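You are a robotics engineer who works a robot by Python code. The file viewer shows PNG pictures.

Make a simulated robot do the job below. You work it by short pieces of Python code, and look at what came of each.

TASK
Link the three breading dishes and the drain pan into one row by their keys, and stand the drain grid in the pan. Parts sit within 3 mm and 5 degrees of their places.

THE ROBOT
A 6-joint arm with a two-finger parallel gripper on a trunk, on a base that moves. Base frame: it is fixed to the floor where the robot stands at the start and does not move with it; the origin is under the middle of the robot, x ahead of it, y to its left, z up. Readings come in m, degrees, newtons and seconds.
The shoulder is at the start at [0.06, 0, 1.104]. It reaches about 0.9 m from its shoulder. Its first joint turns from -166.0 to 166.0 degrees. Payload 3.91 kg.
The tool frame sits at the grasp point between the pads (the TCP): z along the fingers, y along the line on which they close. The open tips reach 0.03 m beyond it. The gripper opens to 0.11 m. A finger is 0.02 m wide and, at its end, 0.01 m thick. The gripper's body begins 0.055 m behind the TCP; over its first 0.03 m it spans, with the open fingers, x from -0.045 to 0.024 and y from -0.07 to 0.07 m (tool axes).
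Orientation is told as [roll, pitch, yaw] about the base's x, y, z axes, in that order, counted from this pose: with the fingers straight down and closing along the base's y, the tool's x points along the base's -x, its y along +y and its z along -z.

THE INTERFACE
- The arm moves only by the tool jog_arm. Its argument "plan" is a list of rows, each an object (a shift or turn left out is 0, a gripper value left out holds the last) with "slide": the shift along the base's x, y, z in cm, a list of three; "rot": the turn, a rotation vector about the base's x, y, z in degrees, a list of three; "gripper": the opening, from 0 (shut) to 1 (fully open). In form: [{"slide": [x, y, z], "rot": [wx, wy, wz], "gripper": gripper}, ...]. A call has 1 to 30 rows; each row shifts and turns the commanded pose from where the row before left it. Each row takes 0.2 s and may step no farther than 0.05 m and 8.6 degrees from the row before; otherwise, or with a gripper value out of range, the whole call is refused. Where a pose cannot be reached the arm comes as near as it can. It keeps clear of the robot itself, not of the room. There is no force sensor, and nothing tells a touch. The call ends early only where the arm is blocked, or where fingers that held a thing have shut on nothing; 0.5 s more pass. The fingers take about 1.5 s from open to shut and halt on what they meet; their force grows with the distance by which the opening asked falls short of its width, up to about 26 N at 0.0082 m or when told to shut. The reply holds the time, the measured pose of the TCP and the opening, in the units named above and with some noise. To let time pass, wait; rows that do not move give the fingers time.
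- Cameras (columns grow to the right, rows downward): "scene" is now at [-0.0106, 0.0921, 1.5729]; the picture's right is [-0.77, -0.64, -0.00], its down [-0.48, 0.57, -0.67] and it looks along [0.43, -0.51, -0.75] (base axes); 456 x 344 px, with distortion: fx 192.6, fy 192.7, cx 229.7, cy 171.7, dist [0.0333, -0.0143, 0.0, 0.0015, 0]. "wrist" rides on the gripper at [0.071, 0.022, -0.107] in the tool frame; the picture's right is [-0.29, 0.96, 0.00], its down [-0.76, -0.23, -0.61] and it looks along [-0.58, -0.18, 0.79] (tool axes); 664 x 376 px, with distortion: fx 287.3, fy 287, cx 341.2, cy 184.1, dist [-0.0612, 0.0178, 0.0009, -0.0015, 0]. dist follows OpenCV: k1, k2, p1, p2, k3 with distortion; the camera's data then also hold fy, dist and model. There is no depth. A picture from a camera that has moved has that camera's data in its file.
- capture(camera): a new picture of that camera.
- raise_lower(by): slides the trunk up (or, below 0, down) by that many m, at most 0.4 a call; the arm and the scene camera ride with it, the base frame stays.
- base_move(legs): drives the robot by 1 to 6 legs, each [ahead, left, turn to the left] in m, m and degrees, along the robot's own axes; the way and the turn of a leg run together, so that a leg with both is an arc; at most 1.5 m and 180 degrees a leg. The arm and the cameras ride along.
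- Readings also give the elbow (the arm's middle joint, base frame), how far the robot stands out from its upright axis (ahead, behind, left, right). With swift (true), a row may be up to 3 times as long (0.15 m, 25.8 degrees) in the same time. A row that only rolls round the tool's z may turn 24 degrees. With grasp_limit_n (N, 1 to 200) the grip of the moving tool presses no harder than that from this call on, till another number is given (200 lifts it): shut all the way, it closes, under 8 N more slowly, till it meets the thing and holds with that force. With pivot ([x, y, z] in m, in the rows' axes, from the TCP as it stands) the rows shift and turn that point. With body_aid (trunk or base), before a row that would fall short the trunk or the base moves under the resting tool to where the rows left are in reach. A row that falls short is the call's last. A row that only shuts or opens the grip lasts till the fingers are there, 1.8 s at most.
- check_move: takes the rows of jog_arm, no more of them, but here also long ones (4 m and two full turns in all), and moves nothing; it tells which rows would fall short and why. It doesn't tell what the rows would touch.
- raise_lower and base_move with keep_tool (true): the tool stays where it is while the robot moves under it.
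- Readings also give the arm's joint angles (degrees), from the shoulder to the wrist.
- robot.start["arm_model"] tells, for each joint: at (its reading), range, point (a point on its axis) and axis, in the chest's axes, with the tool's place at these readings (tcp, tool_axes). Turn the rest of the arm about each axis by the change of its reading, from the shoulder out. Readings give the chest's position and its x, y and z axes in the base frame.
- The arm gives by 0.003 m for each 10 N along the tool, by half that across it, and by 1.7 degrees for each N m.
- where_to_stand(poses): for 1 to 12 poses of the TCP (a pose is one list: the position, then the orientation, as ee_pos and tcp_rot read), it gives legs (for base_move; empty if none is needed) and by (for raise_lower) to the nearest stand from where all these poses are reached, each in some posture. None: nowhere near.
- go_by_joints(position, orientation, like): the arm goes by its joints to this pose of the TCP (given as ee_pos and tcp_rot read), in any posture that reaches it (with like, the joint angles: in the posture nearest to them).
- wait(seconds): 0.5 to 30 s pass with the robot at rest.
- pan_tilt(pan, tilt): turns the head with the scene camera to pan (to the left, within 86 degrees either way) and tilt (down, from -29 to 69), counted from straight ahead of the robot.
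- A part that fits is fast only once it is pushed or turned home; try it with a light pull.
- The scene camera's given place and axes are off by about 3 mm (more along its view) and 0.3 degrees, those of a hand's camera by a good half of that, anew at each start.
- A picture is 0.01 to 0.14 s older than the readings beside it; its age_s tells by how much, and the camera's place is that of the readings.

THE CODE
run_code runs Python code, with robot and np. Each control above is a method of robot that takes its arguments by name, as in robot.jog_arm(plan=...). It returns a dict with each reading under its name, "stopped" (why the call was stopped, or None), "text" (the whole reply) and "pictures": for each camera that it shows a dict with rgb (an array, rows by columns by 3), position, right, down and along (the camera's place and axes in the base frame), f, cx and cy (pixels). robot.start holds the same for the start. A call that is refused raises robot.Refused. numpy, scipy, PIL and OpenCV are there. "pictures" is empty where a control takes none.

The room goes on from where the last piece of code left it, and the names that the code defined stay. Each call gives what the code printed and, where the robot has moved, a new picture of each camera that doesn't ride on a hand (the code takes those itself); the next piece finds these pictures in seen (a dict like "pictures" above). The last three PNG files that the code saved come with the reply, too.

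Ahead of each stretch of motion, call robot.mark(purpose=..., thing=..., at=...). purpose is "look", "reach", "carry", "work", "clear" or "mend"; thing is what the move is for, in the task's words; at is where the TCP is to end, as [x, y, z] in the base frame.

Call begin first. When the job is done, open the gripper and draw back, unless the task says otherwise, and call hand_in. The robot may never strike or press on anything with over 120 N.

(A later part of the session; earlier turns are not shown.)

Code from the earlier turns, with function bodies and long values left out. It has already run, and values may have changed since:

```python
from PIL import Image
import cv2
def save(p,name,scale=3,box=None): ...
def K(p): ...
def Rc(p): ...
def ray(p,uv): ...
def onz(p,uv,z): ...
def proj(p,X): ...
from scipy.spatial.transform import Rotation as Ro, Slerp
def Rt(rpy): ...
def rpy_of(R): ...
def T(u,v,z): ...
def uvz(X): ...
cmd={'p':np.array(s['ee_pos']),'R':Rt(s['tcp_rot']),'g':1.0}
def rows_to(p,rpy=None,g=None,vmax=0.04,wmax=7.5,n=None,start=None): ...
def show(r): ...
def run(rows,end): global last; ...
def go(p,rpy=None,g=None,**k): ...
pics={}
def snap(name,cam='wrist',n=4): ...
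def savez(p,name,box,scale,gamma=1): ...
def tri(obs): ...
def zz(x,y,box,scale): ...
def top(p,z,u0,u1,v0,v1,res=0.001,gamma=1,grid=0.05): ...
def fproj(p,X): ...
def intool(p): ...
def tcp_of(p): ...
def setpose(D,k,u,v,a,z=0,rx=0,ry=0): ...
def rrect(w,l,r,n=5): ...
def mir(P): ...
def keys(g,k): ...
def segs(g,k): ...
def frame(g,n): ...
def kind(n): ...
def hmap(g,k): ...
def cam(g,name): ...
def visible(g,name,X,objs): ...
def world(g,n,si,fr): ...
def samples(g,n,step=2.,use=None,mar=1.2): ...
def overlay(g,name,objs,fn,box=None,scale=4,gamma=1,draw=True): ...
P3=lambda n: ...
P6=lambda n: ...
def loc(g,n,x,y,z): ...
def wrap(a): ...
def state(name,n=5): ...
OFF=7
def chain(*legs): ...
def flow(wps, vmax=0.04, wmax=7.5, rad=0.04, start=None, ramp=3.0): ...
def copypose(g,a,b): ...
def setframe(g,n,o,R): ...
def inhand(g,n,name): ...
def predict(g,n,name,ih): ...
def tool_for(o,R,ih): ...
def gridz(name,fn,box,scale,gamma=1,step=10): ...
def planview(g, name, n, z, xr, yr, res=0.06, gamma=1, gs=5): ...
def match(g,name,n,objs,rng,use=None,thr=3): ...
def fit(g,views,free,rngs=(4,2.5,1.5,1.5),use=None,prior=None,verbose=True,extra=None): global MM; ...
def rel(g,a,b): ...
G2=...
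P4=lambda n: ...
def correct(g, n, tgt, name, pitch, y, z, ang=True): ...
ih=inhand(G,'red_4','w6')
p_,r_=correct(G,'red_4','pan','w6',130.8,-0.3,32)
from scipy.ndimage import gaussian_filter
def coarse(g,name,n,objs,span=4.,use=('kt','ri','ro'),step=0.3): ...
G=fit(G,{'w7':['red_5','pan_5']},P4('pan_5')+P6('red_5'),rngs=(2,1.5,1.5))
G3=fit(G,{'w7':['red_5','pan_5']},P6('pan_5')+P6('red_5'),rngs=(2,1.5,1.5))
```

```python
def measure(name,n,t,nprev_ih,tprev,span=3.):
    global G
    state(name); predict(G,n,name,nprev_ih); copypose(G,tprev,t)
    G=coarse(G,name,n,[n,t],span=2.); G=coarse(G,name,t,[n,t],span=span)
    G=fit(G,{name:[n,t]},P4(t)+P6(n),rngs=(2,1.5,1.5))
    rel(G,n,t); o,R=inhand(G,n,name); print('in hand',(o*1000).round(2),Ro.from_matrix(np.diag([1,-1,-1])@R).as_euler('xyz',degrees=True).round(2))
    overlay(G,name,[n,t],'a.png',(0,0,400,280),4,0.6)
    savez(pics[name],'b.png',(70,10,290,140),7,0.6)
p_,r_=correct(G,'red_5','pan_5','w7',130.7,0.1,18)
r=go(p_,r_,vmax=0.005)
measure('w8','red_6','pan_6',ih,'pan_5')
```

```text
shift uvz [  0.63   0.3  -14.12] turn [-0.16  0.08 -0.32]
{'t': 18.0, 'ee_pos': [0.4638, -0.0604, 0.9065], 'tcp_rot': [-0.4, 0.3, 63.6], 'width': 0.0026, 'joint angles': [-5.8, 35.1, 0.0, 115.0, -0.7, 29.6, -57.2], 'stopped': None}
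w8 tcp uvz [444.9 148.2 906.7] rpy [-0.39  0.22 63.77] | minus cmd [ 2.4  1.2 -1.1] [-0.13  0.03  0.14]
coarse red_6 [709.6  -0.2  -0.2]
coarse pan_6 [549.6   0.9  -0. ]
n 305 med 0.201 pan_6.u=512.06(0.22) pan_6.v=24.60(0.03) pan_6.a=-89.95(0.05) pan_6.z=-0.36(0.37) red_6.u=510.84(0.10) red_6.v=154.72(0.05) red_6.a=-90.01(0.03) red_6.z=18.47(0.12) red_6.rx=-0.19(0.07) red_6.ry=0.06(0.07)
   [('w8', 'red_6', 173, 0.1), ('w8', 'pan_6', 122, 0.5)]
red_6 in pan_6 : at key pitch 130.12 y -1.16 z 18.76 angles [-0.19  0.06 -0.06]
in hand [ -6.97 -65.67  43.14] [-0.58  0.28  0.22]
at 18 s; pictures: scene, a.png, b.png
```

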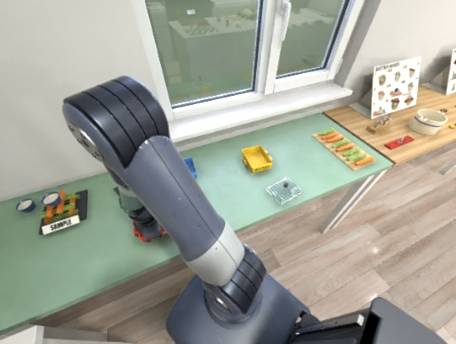

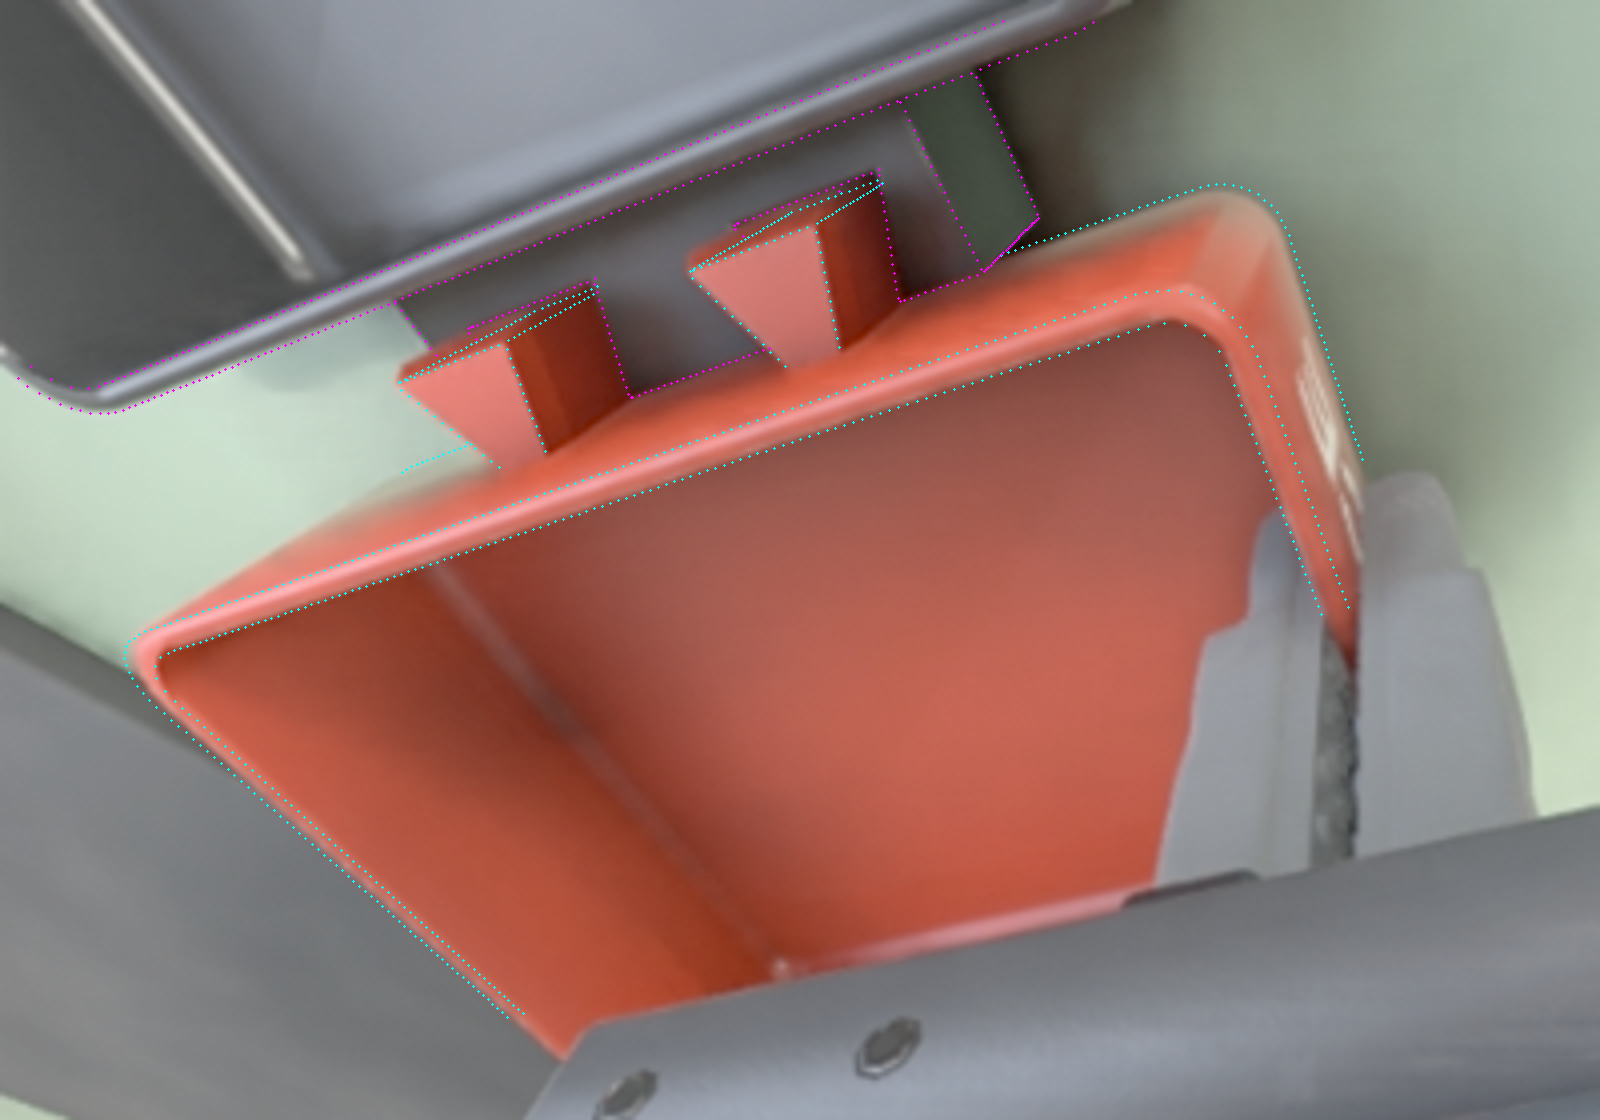

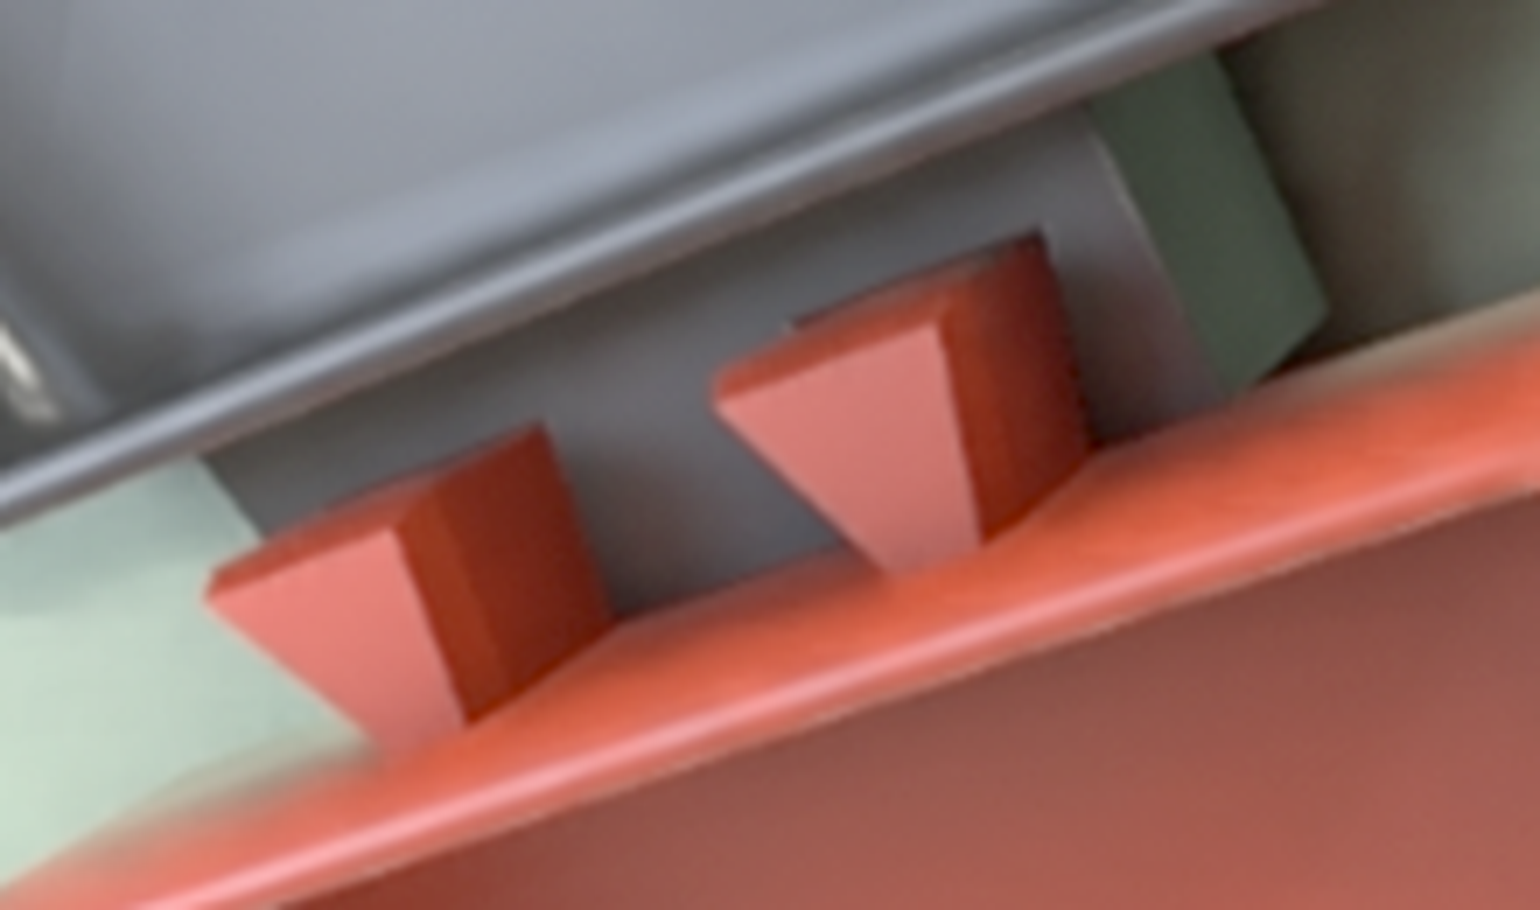

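```python
p_=cmd['p']+T(0.0004,0.0003,-0.0195)
robot.mark(purpose='work',thing='red breading dish',at=p_.tolist())
r=go(p_,vmax=0.007)
measure('w9','red_7','pan_7',ih,'pan_6')
```

```text
{'t': 19.1, 'ee_pos': [0.464, -0.0606, 0.8909], 'tcp_rot': [-0.3, 0.3, 63.7], 'width': 0.0026, 'joint angles': [-5.9, 38.2, 0.0, 114.8, -0.8, 26.9, -57.0], 'stopped': None}
w9 tcp uvz [444.7 149.1 890.1] rpy [-0.39  0.25 63.64] | minus cmd [1.9 1.8 1.8] [-0.15  0.05  0.01]
coarse red_7 [731.2   0.1  -0.2]
coarse pan_7 [925.4  -0.3  -0. ]
n 336 med 0.207 pan_7.u=511.37(0.12) pan_7.v=24.66(0.03) pan_7.a=-89.95(0.06) pan_7.z=0.10(0.15) red_7.u=510.68(0.14) red_7.v=155.46(0.06) red_7.a=-90.13(0.03) red_7.z=1.96(0.17) red_7.rx=-0.27(0.10) red_7.ry=0.00(0.09)
   [('w9', 'red_7', 164, 0.18), ('w9', 'pan_7', 162, 0.61)]
red_7 in pan_7 : at key pitch 130.80 y -0.78 z 1.86 angles [-0.27  0.   -0.17]
in hand [ -7.  -65.6  43.1] [-0.66  0.25  0.23]
at 19 s; pictures: scene, a.png, b.png
```

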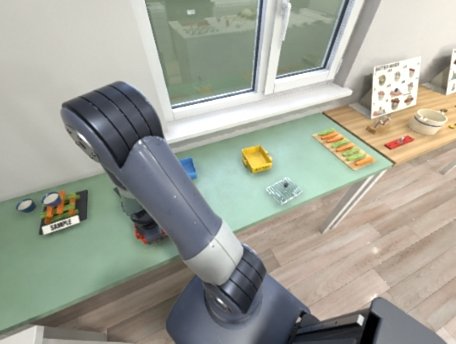

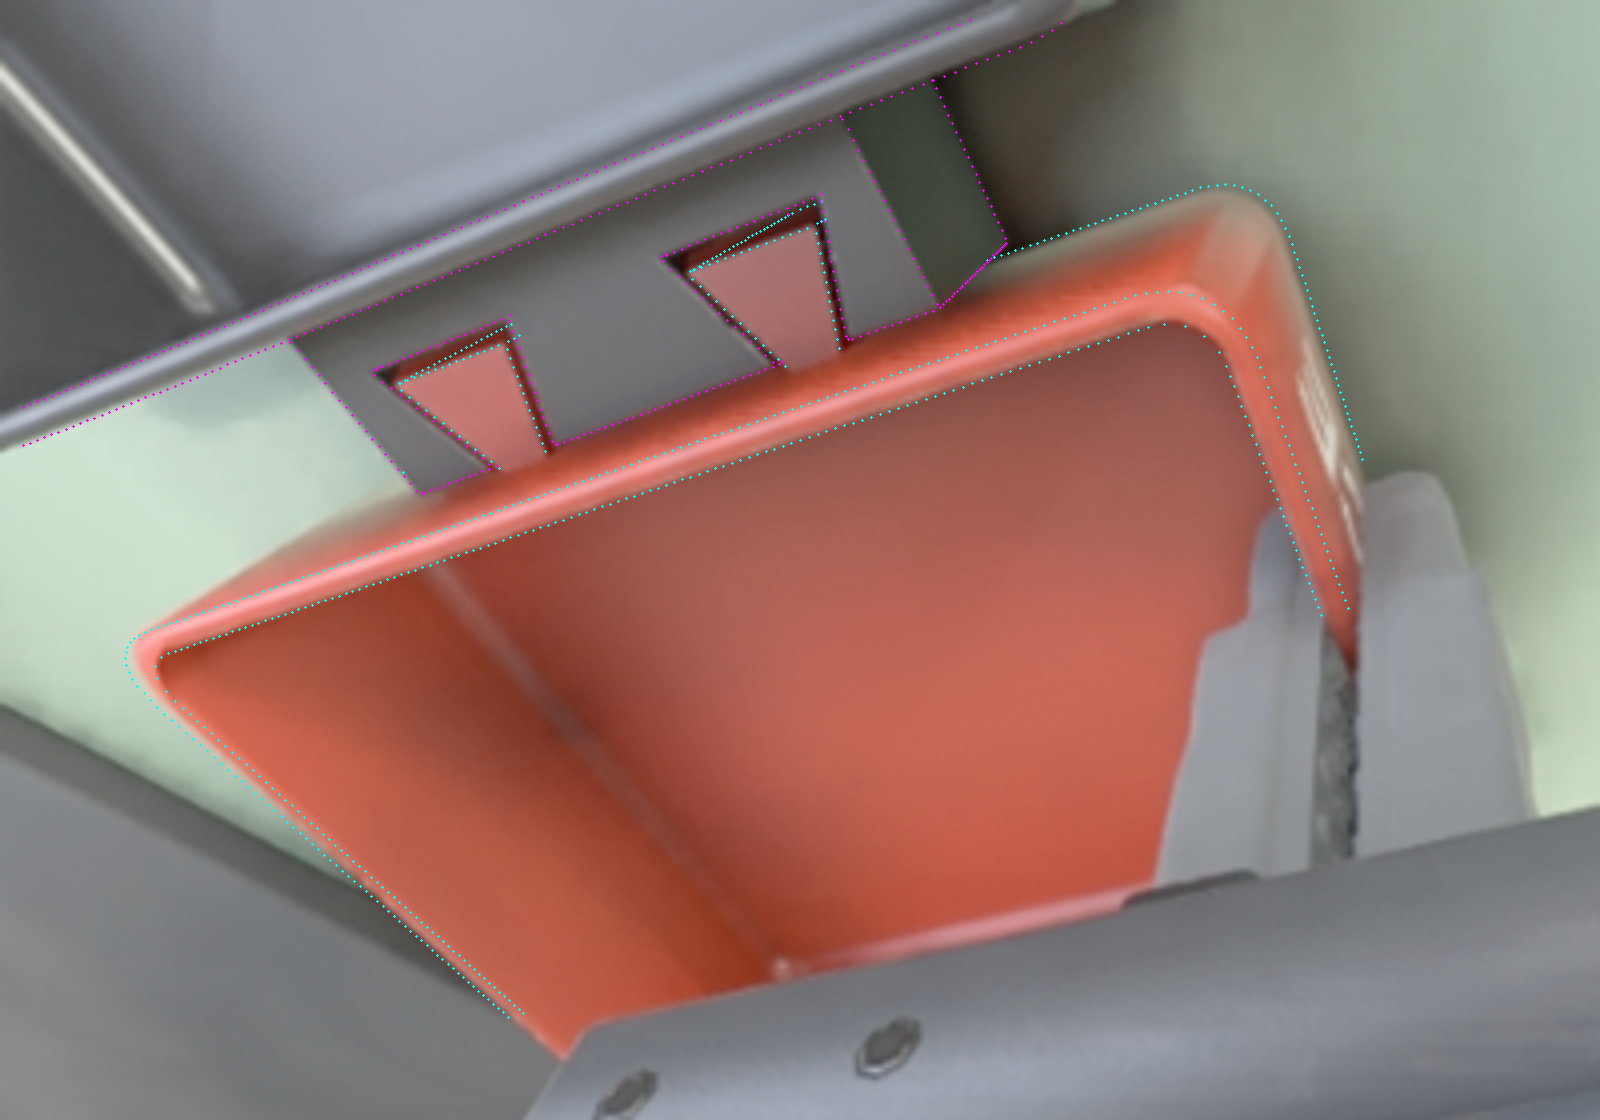

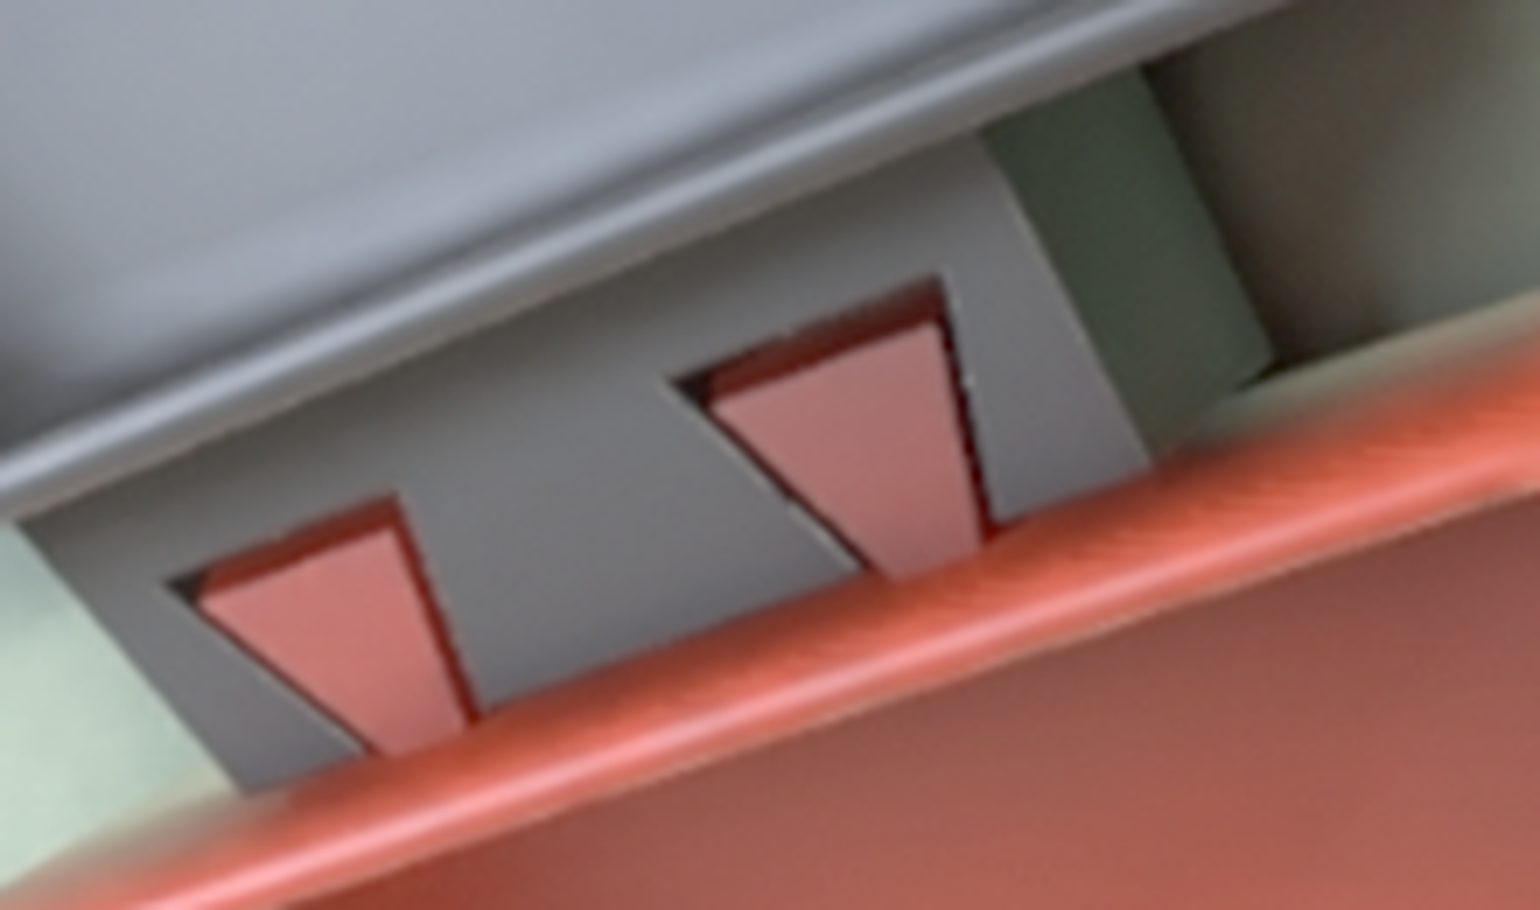

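```python
p_=cmd['p']+T(0,0.004,0.0025)
robot.mark(purpose='work',thing='red breading dish',at=p_.tolist())
rows=[{'slide':(T(0,0,0.25)).tolist()},{'slide':(T(0,0.2,0)).tolist()},{'slide':(T(0,0.2,0)).tolist()}]
r=run(rows,dict(cmd,p=p_))
state('w10'); predict(G,'red_8','w10',ih); copypose(G,'pan_7','pan_8'); G['pan_8.v']+=2.5
measure('w10','red_8','pan_8',ih,'pan_8')
```

```text
{'t': 19.9, 'ee_pos': [0.4642, -0.0595, 0.8914], 'tcp_rot': [-0.2, 0.3, 63.2], 'width': 0.0026, 'joint angles': [-6.1, 38.2, 0.0, 114.5, -0.8, 27.3, -56.4], 'stopped': None}
w10 tcp uvz [444.3 149.9 891.1] rpy [-0.2   0.39 63.33] | minus cmd [ 1.4 -1.4  0.3] [-0.19  0.28 -0.3 ]
w10 tcp uvz [444.3 149.9 891.1] rpy [-0.2   0.39 63.33] | minus cmd [ 1.4 -1.4  0.3] [-0.19  0.28 -0.3 ]
coarse red_8 [729.6  -0.2  -0.2]
coarse pan_8 [661.6  -0.6  -2.7]
n 280 med 0.118 pan_8.u=510.45(0.10) pan_8.v=24.60(0.01) pan_8.a=-89.93(0.03) pan_8.z=0.95(0.13) red_8.u=510.12(0.13) red_8.v=155.63(0.06) red_8.a=-90.60(0.03) red_8.z=2.71(0.16) red_8.rx=-0.48(0.09) red_8.ry=-0.13(0.09)
   [('w10', 'red_8', 166, 0.11), ('w10', 'pan_8', 104, 0.14)]
red_8 in pan_8 : at key pitch 131.04 y -0.89 z 1.90 angles [-0.48 -0.13 -0.67]
in hand [ -6.81 -65.6   43.08] [-0.68  0.26  0.07]
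at 20 s; pictures: scene, a.png, b.png
```

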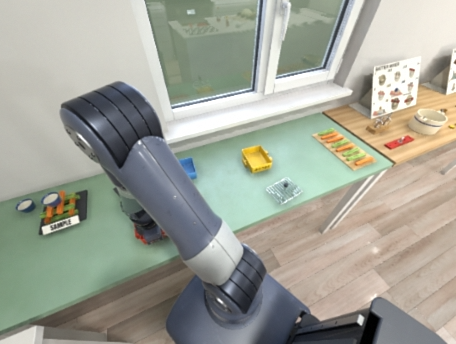

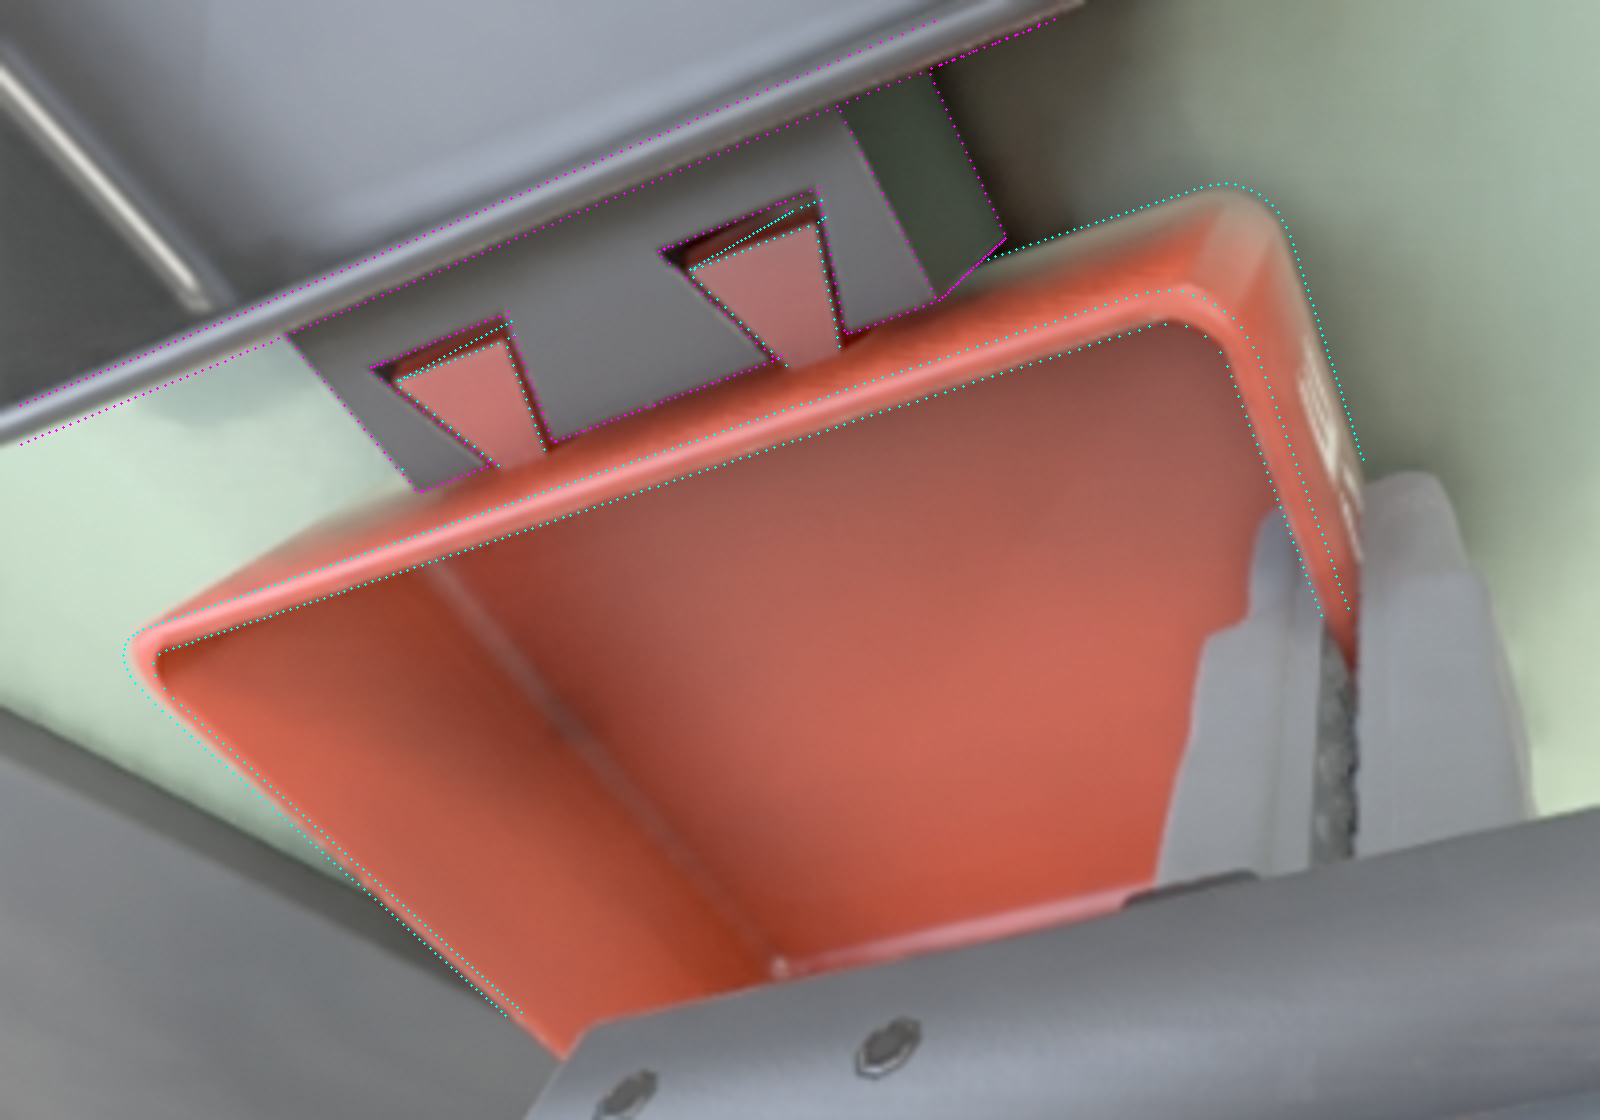

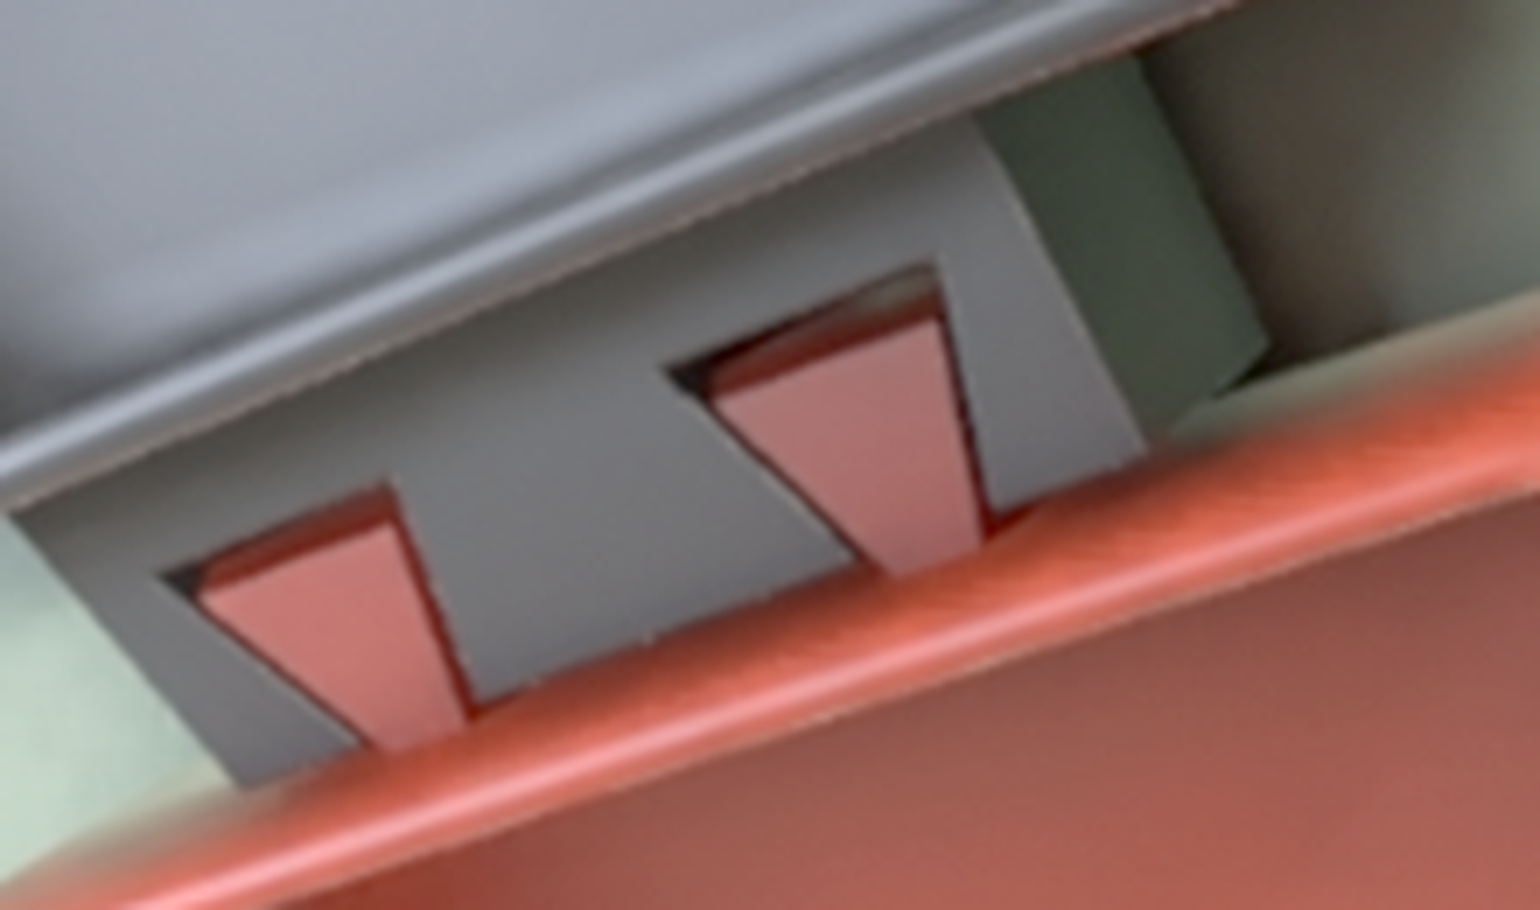

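```python
p_=cmd['p']+T(0,-0.004,0)
robot.mark(purpose='clear',thing='red breading dish',at=(p_+[0,0,0.07]).tolist())
r=run([{'slide':T(0,-0.4,0).tolist()},{'gripper':0.25}],dict(cmd,p=p_,g=0.25))
measure('w11','red_9','pan_9',ih,'pan_7')
gp=loc(G,'yellow',OFF,-68.5,45.5); yaw=G['yellow.a']-180-26
rows,end=flow([(cmd['p']+[0,0,0.085],None,None),(gp+[0,0,0.085],[0,0,yaw],0.3),(gp+[0,0,0.05],None,None)],wmax=8.4)
print(len(rows),robot.check_move(plan=rows)['text'], uvz(gp),yaw)
```

```text
{'t': 20.8, 'ee_pos': [0.4648, -0.0611, 0.89], 'tcp_rot': [-0.7, 0.1, 63.7], 'width': 0.0278, 'joint angles': [-5.9, 38.2, 0.0, 114.9, -1.2, 26.4, -56.7], 'stopped': None}
w11 tcp uvz [445.4 148.9 890.3] rpy [-0.73  0.23 63.81] | minus cmd [ 2.5  1.7 -0.5] [-0.29 -0.27  0.18]
coarse red_9 [738.4  -0.8   0.1]
coarse pan_9 [895.1   0.6  -0. ]
n 356 med 0.217 pan_9.u=511.45(0.11) pan_9.v=24.78(0.03) pan_9.a=-90.00(0.05) pan_9.z=0.80(0.14) red_9.u=511.00(0.13) red_9.v=155.89(0.06) red_9.a=-90.33(0.03) red_9.z=2.49(0.17) red_9.rx=-0.52(0.09) red_9.ry=0.01(0.09)
   [('w11', 'red_9', 185, 0.13), ('w11', 'pan_9', 161, 0.59)]
red_9 in pan_9 : at key pitch 131.11 y -0.81 z 1.67 angles [-0.52  0.01 -0.33]
in hand [ -7.35 -65.03  43.12] [-1.25  0.24 -0.14]
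27 every row is in reach [ 0.7302 -0.3759  0.891 ] -120.51335861540811
at 21 s; pictures: scene, a.png, b.png
```

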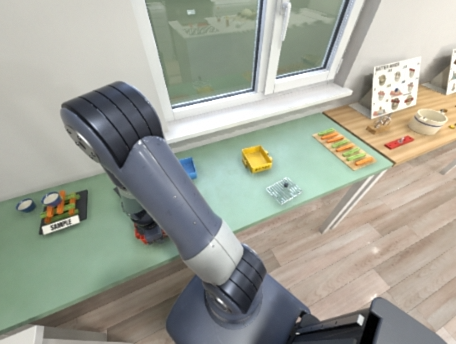

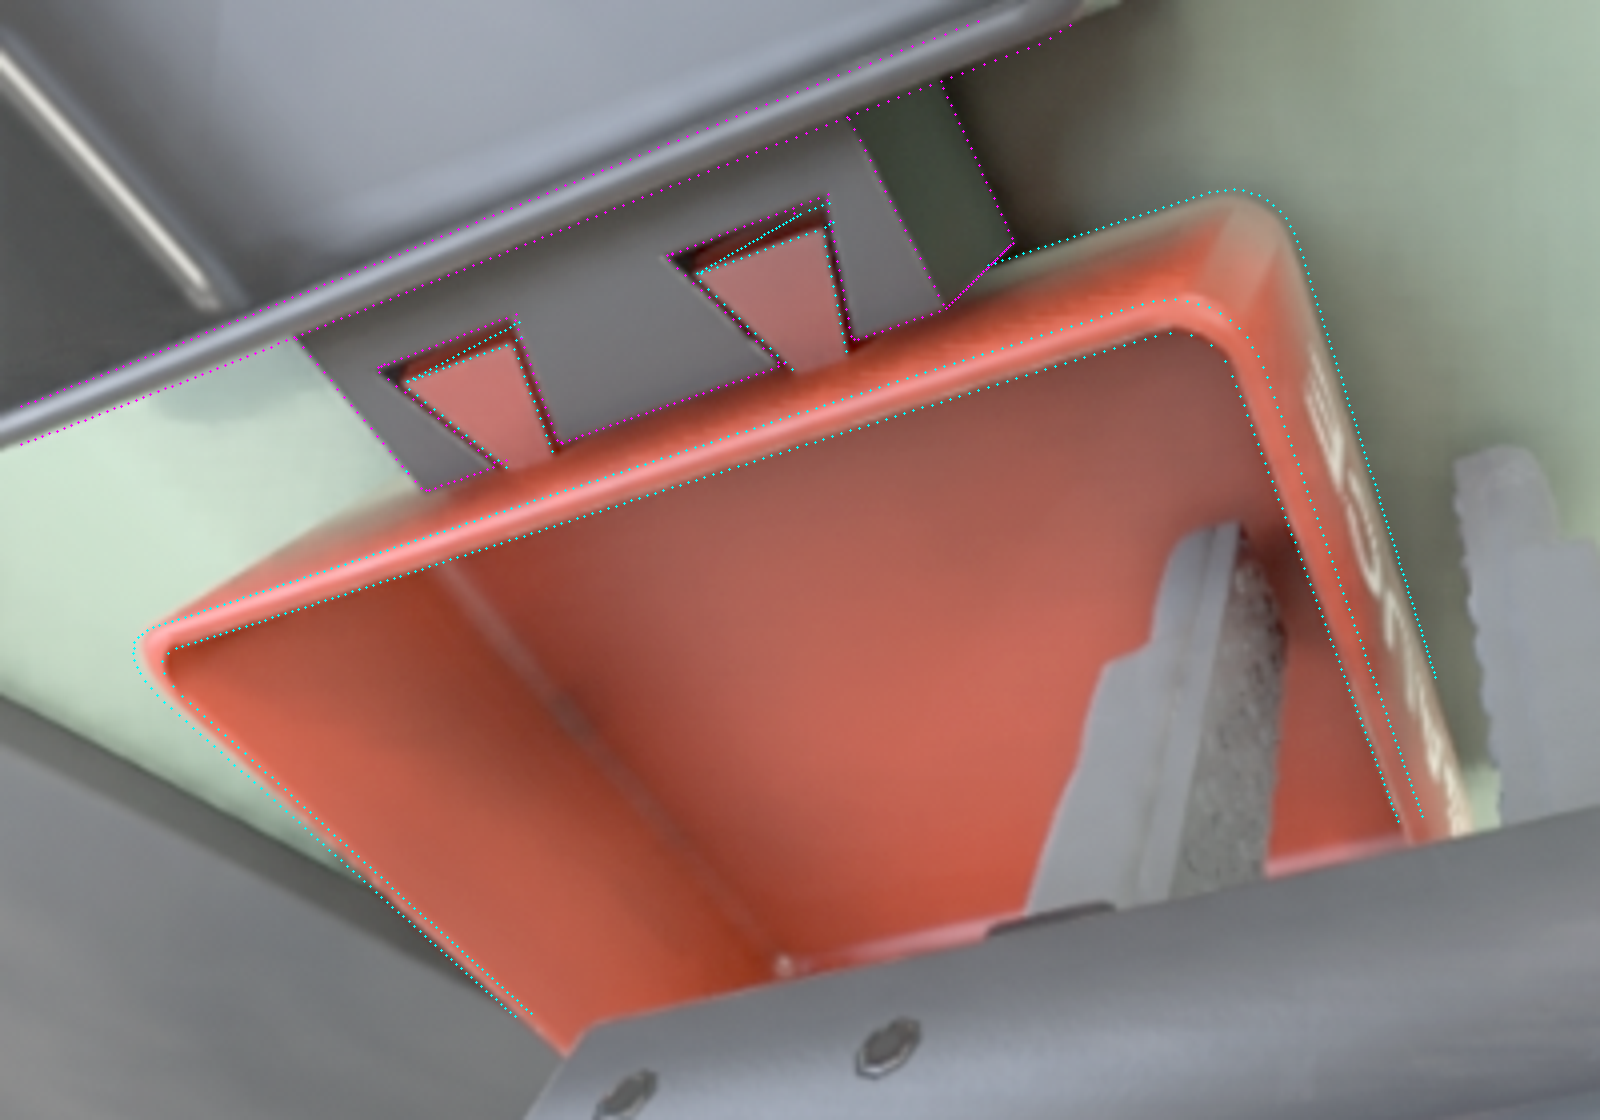

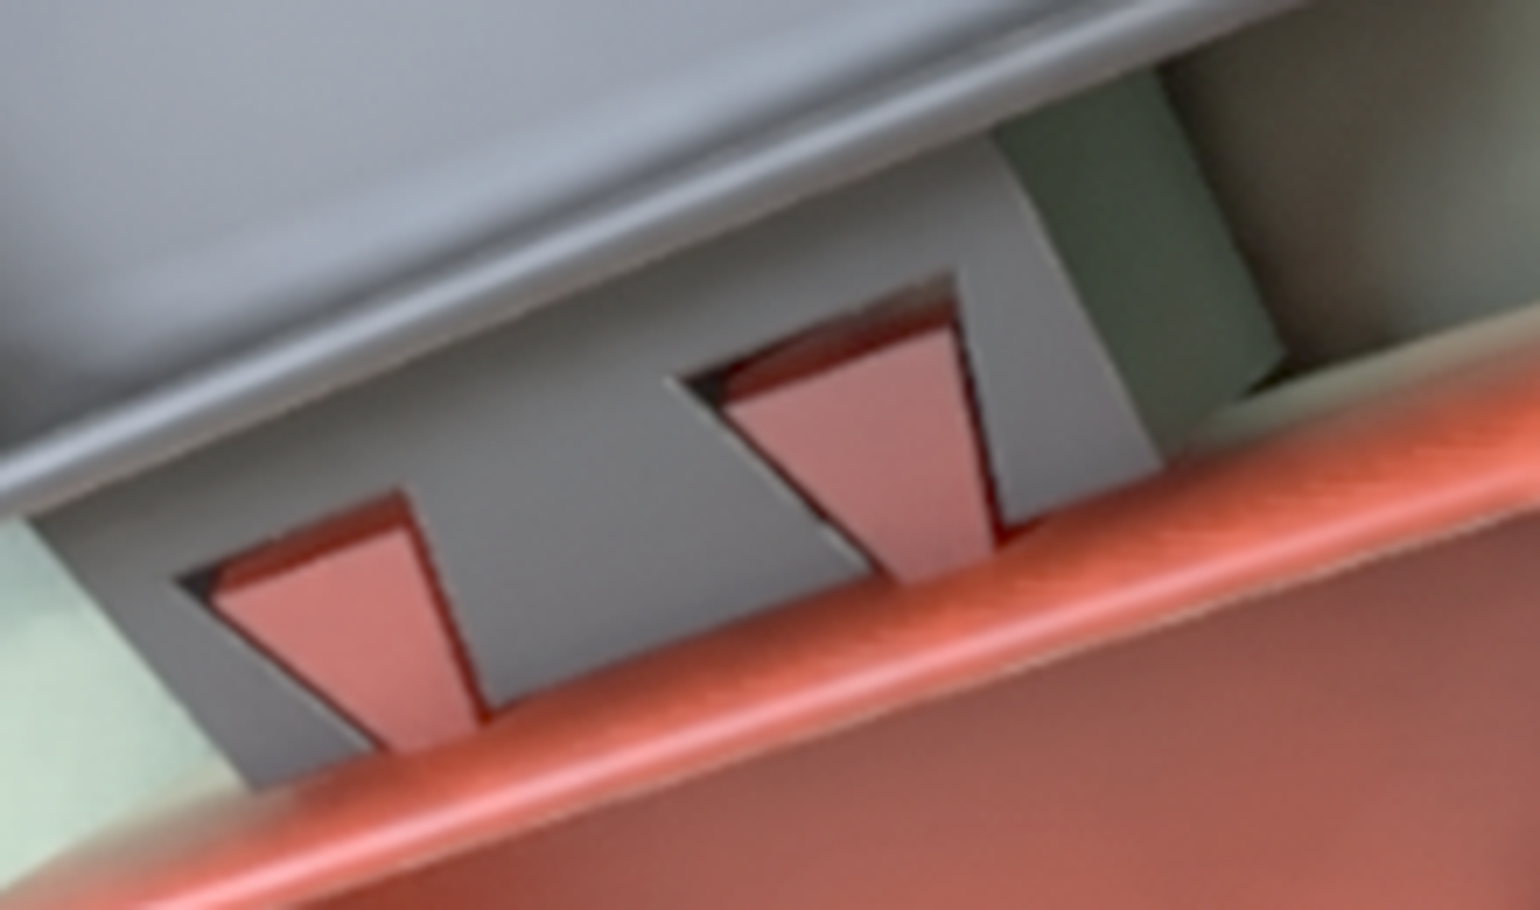

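```python
robot.mark(purpose='reach',thing='yellow breading dish',at=gp.tolist())
r=run(rows,end)
state('w12'); snap('s12','scene',6)
overlay(G,'w12',['yellow'],'a.png',None,2.5)
savez(pics['s12'],'b.png',(60,110,340,280),5)
```

```text
{'t': 27.3, 'ee_pos': [0.4948, -0.6584, 0.9409], 'tcp_rot': [-0.3, 0.3, -120.6], 'width': 0.0337, 'joint angles': [57.8, 74.2, 0.0, 25.5, 0.1, 80.7, 62.8], 'stopped': None}
w12 tcp uvz [ 732.8 -375.1  940.2] rpy [  -0.41    0.24 -120.39] | minus cmd [ 2.6  0.8 -0.8] [0.41 0.23 0.12]
at 27 s; pictures: scene, a.png, b.png
```

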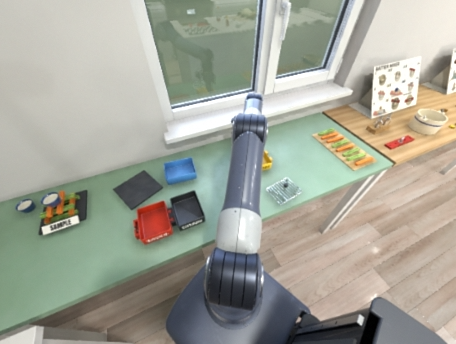

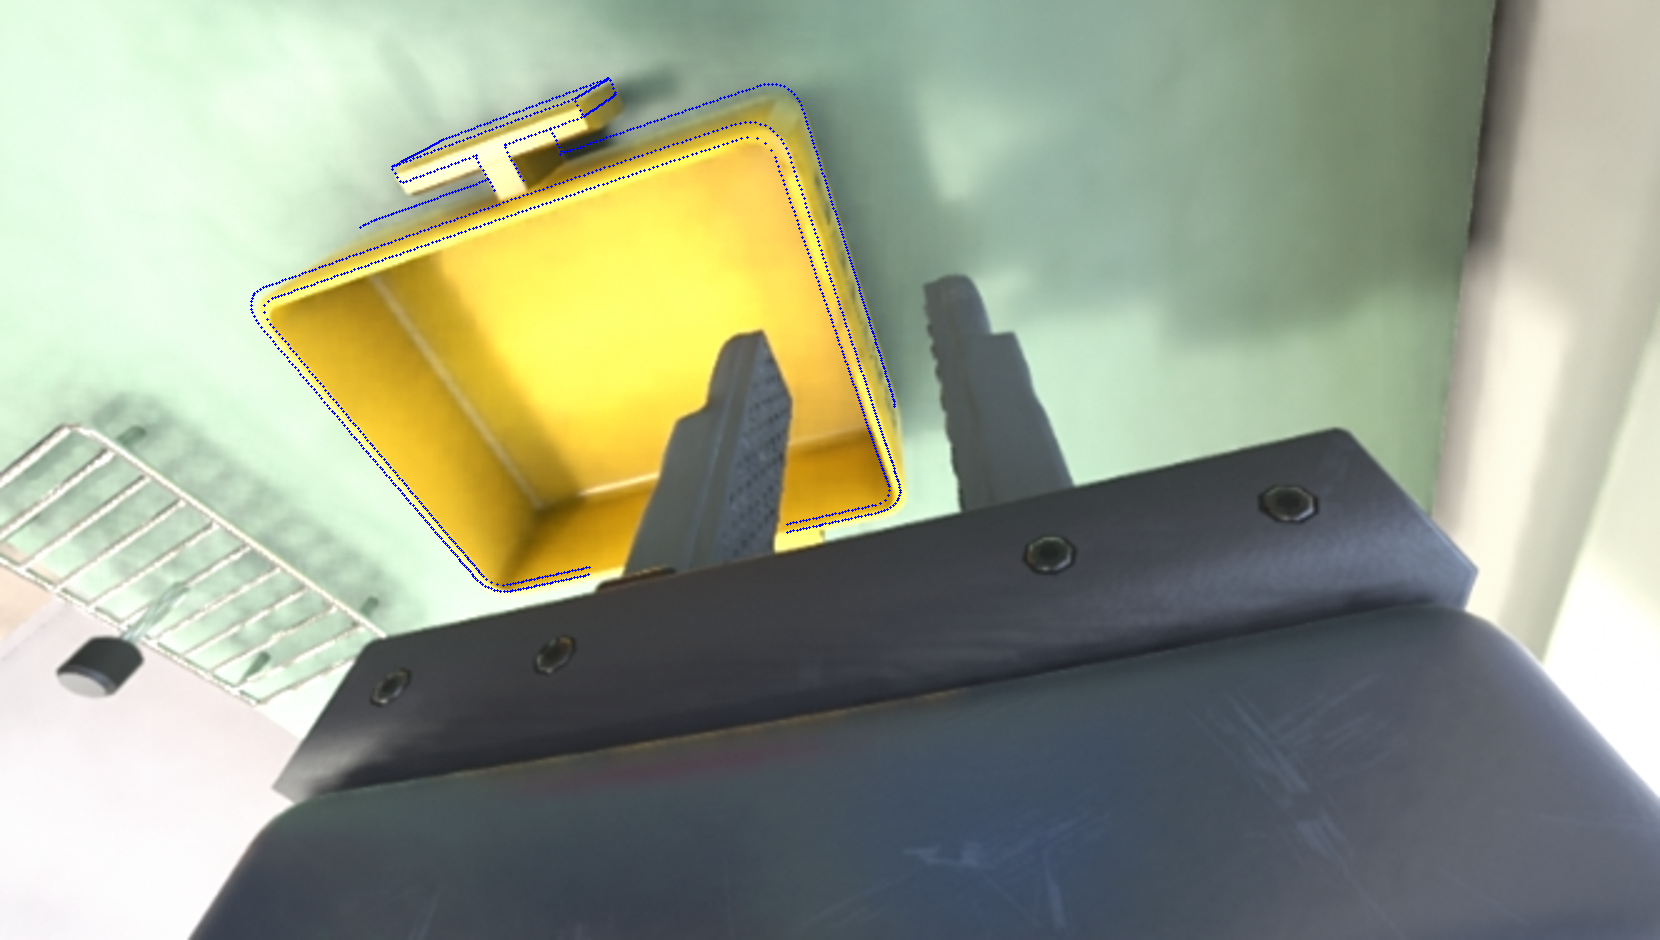

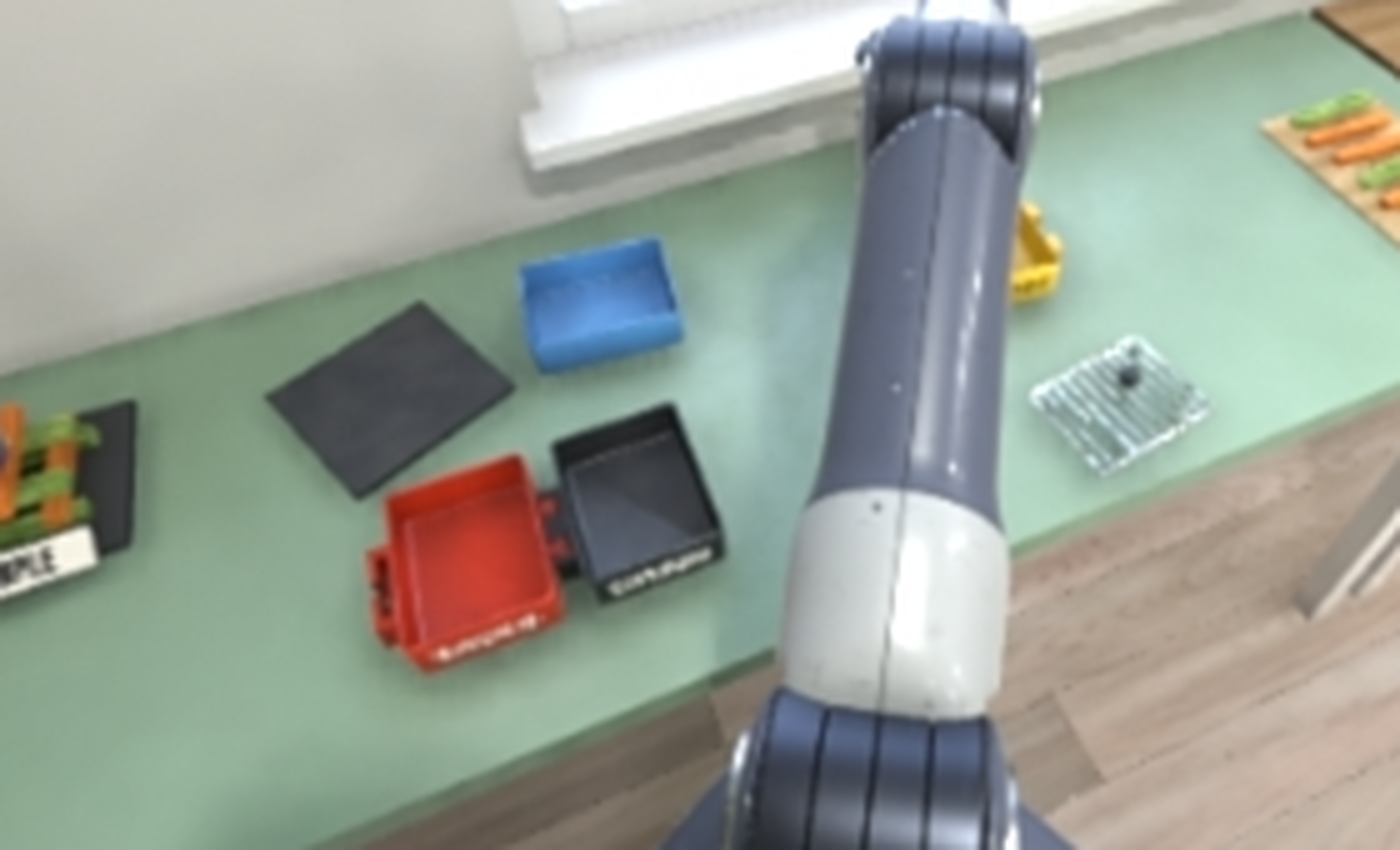

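```python
copypose(G,'yellow','yellow_1')
G=coarse(G,'w12','yellow_1',['yellow_1'])
G=fit(G,{'w12':['yellow_1']},P4('yellow_1')+['tk_n','tk_w','tk_x0','tk_x1'],rngs=(2,1.5,1.5))
overlay(G,'w12',['yellow_1'],'c.png',(60,0,400,260),4)
assert abs(G['yellow_1.u']-G['yellow.u'])<4 and abs(G['yellow_1.v']-G['yellow.v'])<5 and abs(G['yellow_1.z'])<4
a,b=tcp_of(pics['w12'])
gp=loc(G,'yellow_1',OFF,-67.0,0); gp[2]=0.8905
p_=gp-T(0.0022,0.0008,-0.0008)
robot.mark(purpose='reach',thing='yellow breading dish',at=gp.tolist())
r=run(*chain(dict(p=p_,rpy=[0.2,-0.15,G['yellow_1.a']-206],vmax=0.02),dict(g=0.0)))
state('w13'); copypose(G,'yellow_1','yellow_2')
G=coarse(G,'w13','yellow_2',['yellow_2'])
G=fit(G,{'w13':['yellow_2']},P4('yellow_2')+['tk_n','tk_w','tk_x0','tk_x1'],rngs=(2,1.5,1.5))
overlay(G,'w13',['yellow_2'],'a.png',(0,0,400,280),4)
ih=inhand(G,'yellow_2','w13'); print(ih)
```

```text
coarse yellow_1 [1258.5    0.2   -2.2]
n 306 med 0.171 yellow_1.u=662.28(0.04) yellow_1.v=-379.32(0.03) yellow_1.a=85.71(0.03) yellow_1.z=1.74(0.06) tk_n=4.00(0.12) tk_w=25.00(0.20) tk_x0=8.11(0.05) tk_x1=12.99(0.04)
   [('w12', 'yellow_1', 298, 0.2)]
{'t': 29.4, 'ee_pos': [0.4905, -0.6599, 0.8917], 'tcp_rot': [-0.1, 0.2, -120.1], 'width': 0.0028, 'joint angles': [58.1, 77.4, 0.0, 27.6, 0.2, 75.1, 61.9], 'stopped': None}
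w13 tcp uvz [ 727.8 -376.9  890.4] rpy [  -0.16    0.28 -120.02] | minus cmd [ 0.4  1.2 -0.9] [0.56 0.1  0.28]
coarse yellow_2 [969.8  -1.3  -0.1]
n 222 med 0.103 yellow_2.u=661.33(0.06) yellow_2.v=-379.39(0.02) yellow_2.a=86.18(0.03) yellow_2.z=1.51(0.05) tk_n=3.87(0.17) tk_w=24.87(0.25) tk_x0=8.22(0.04) tk_x1=12.83(0.04)
   [('w13', 'yellow_2', 214, 0.19)]
(array([-0.0073, -0.0661,  0.0435]), array([[ 1.    , -0.0034,  0.005 ],
       [-0.0033, -1.    , -0.0028],
       [ 0.005 ,  0.0028, -1.    ]]))
at 29 s; pictures: scene, c.png, a.png
```

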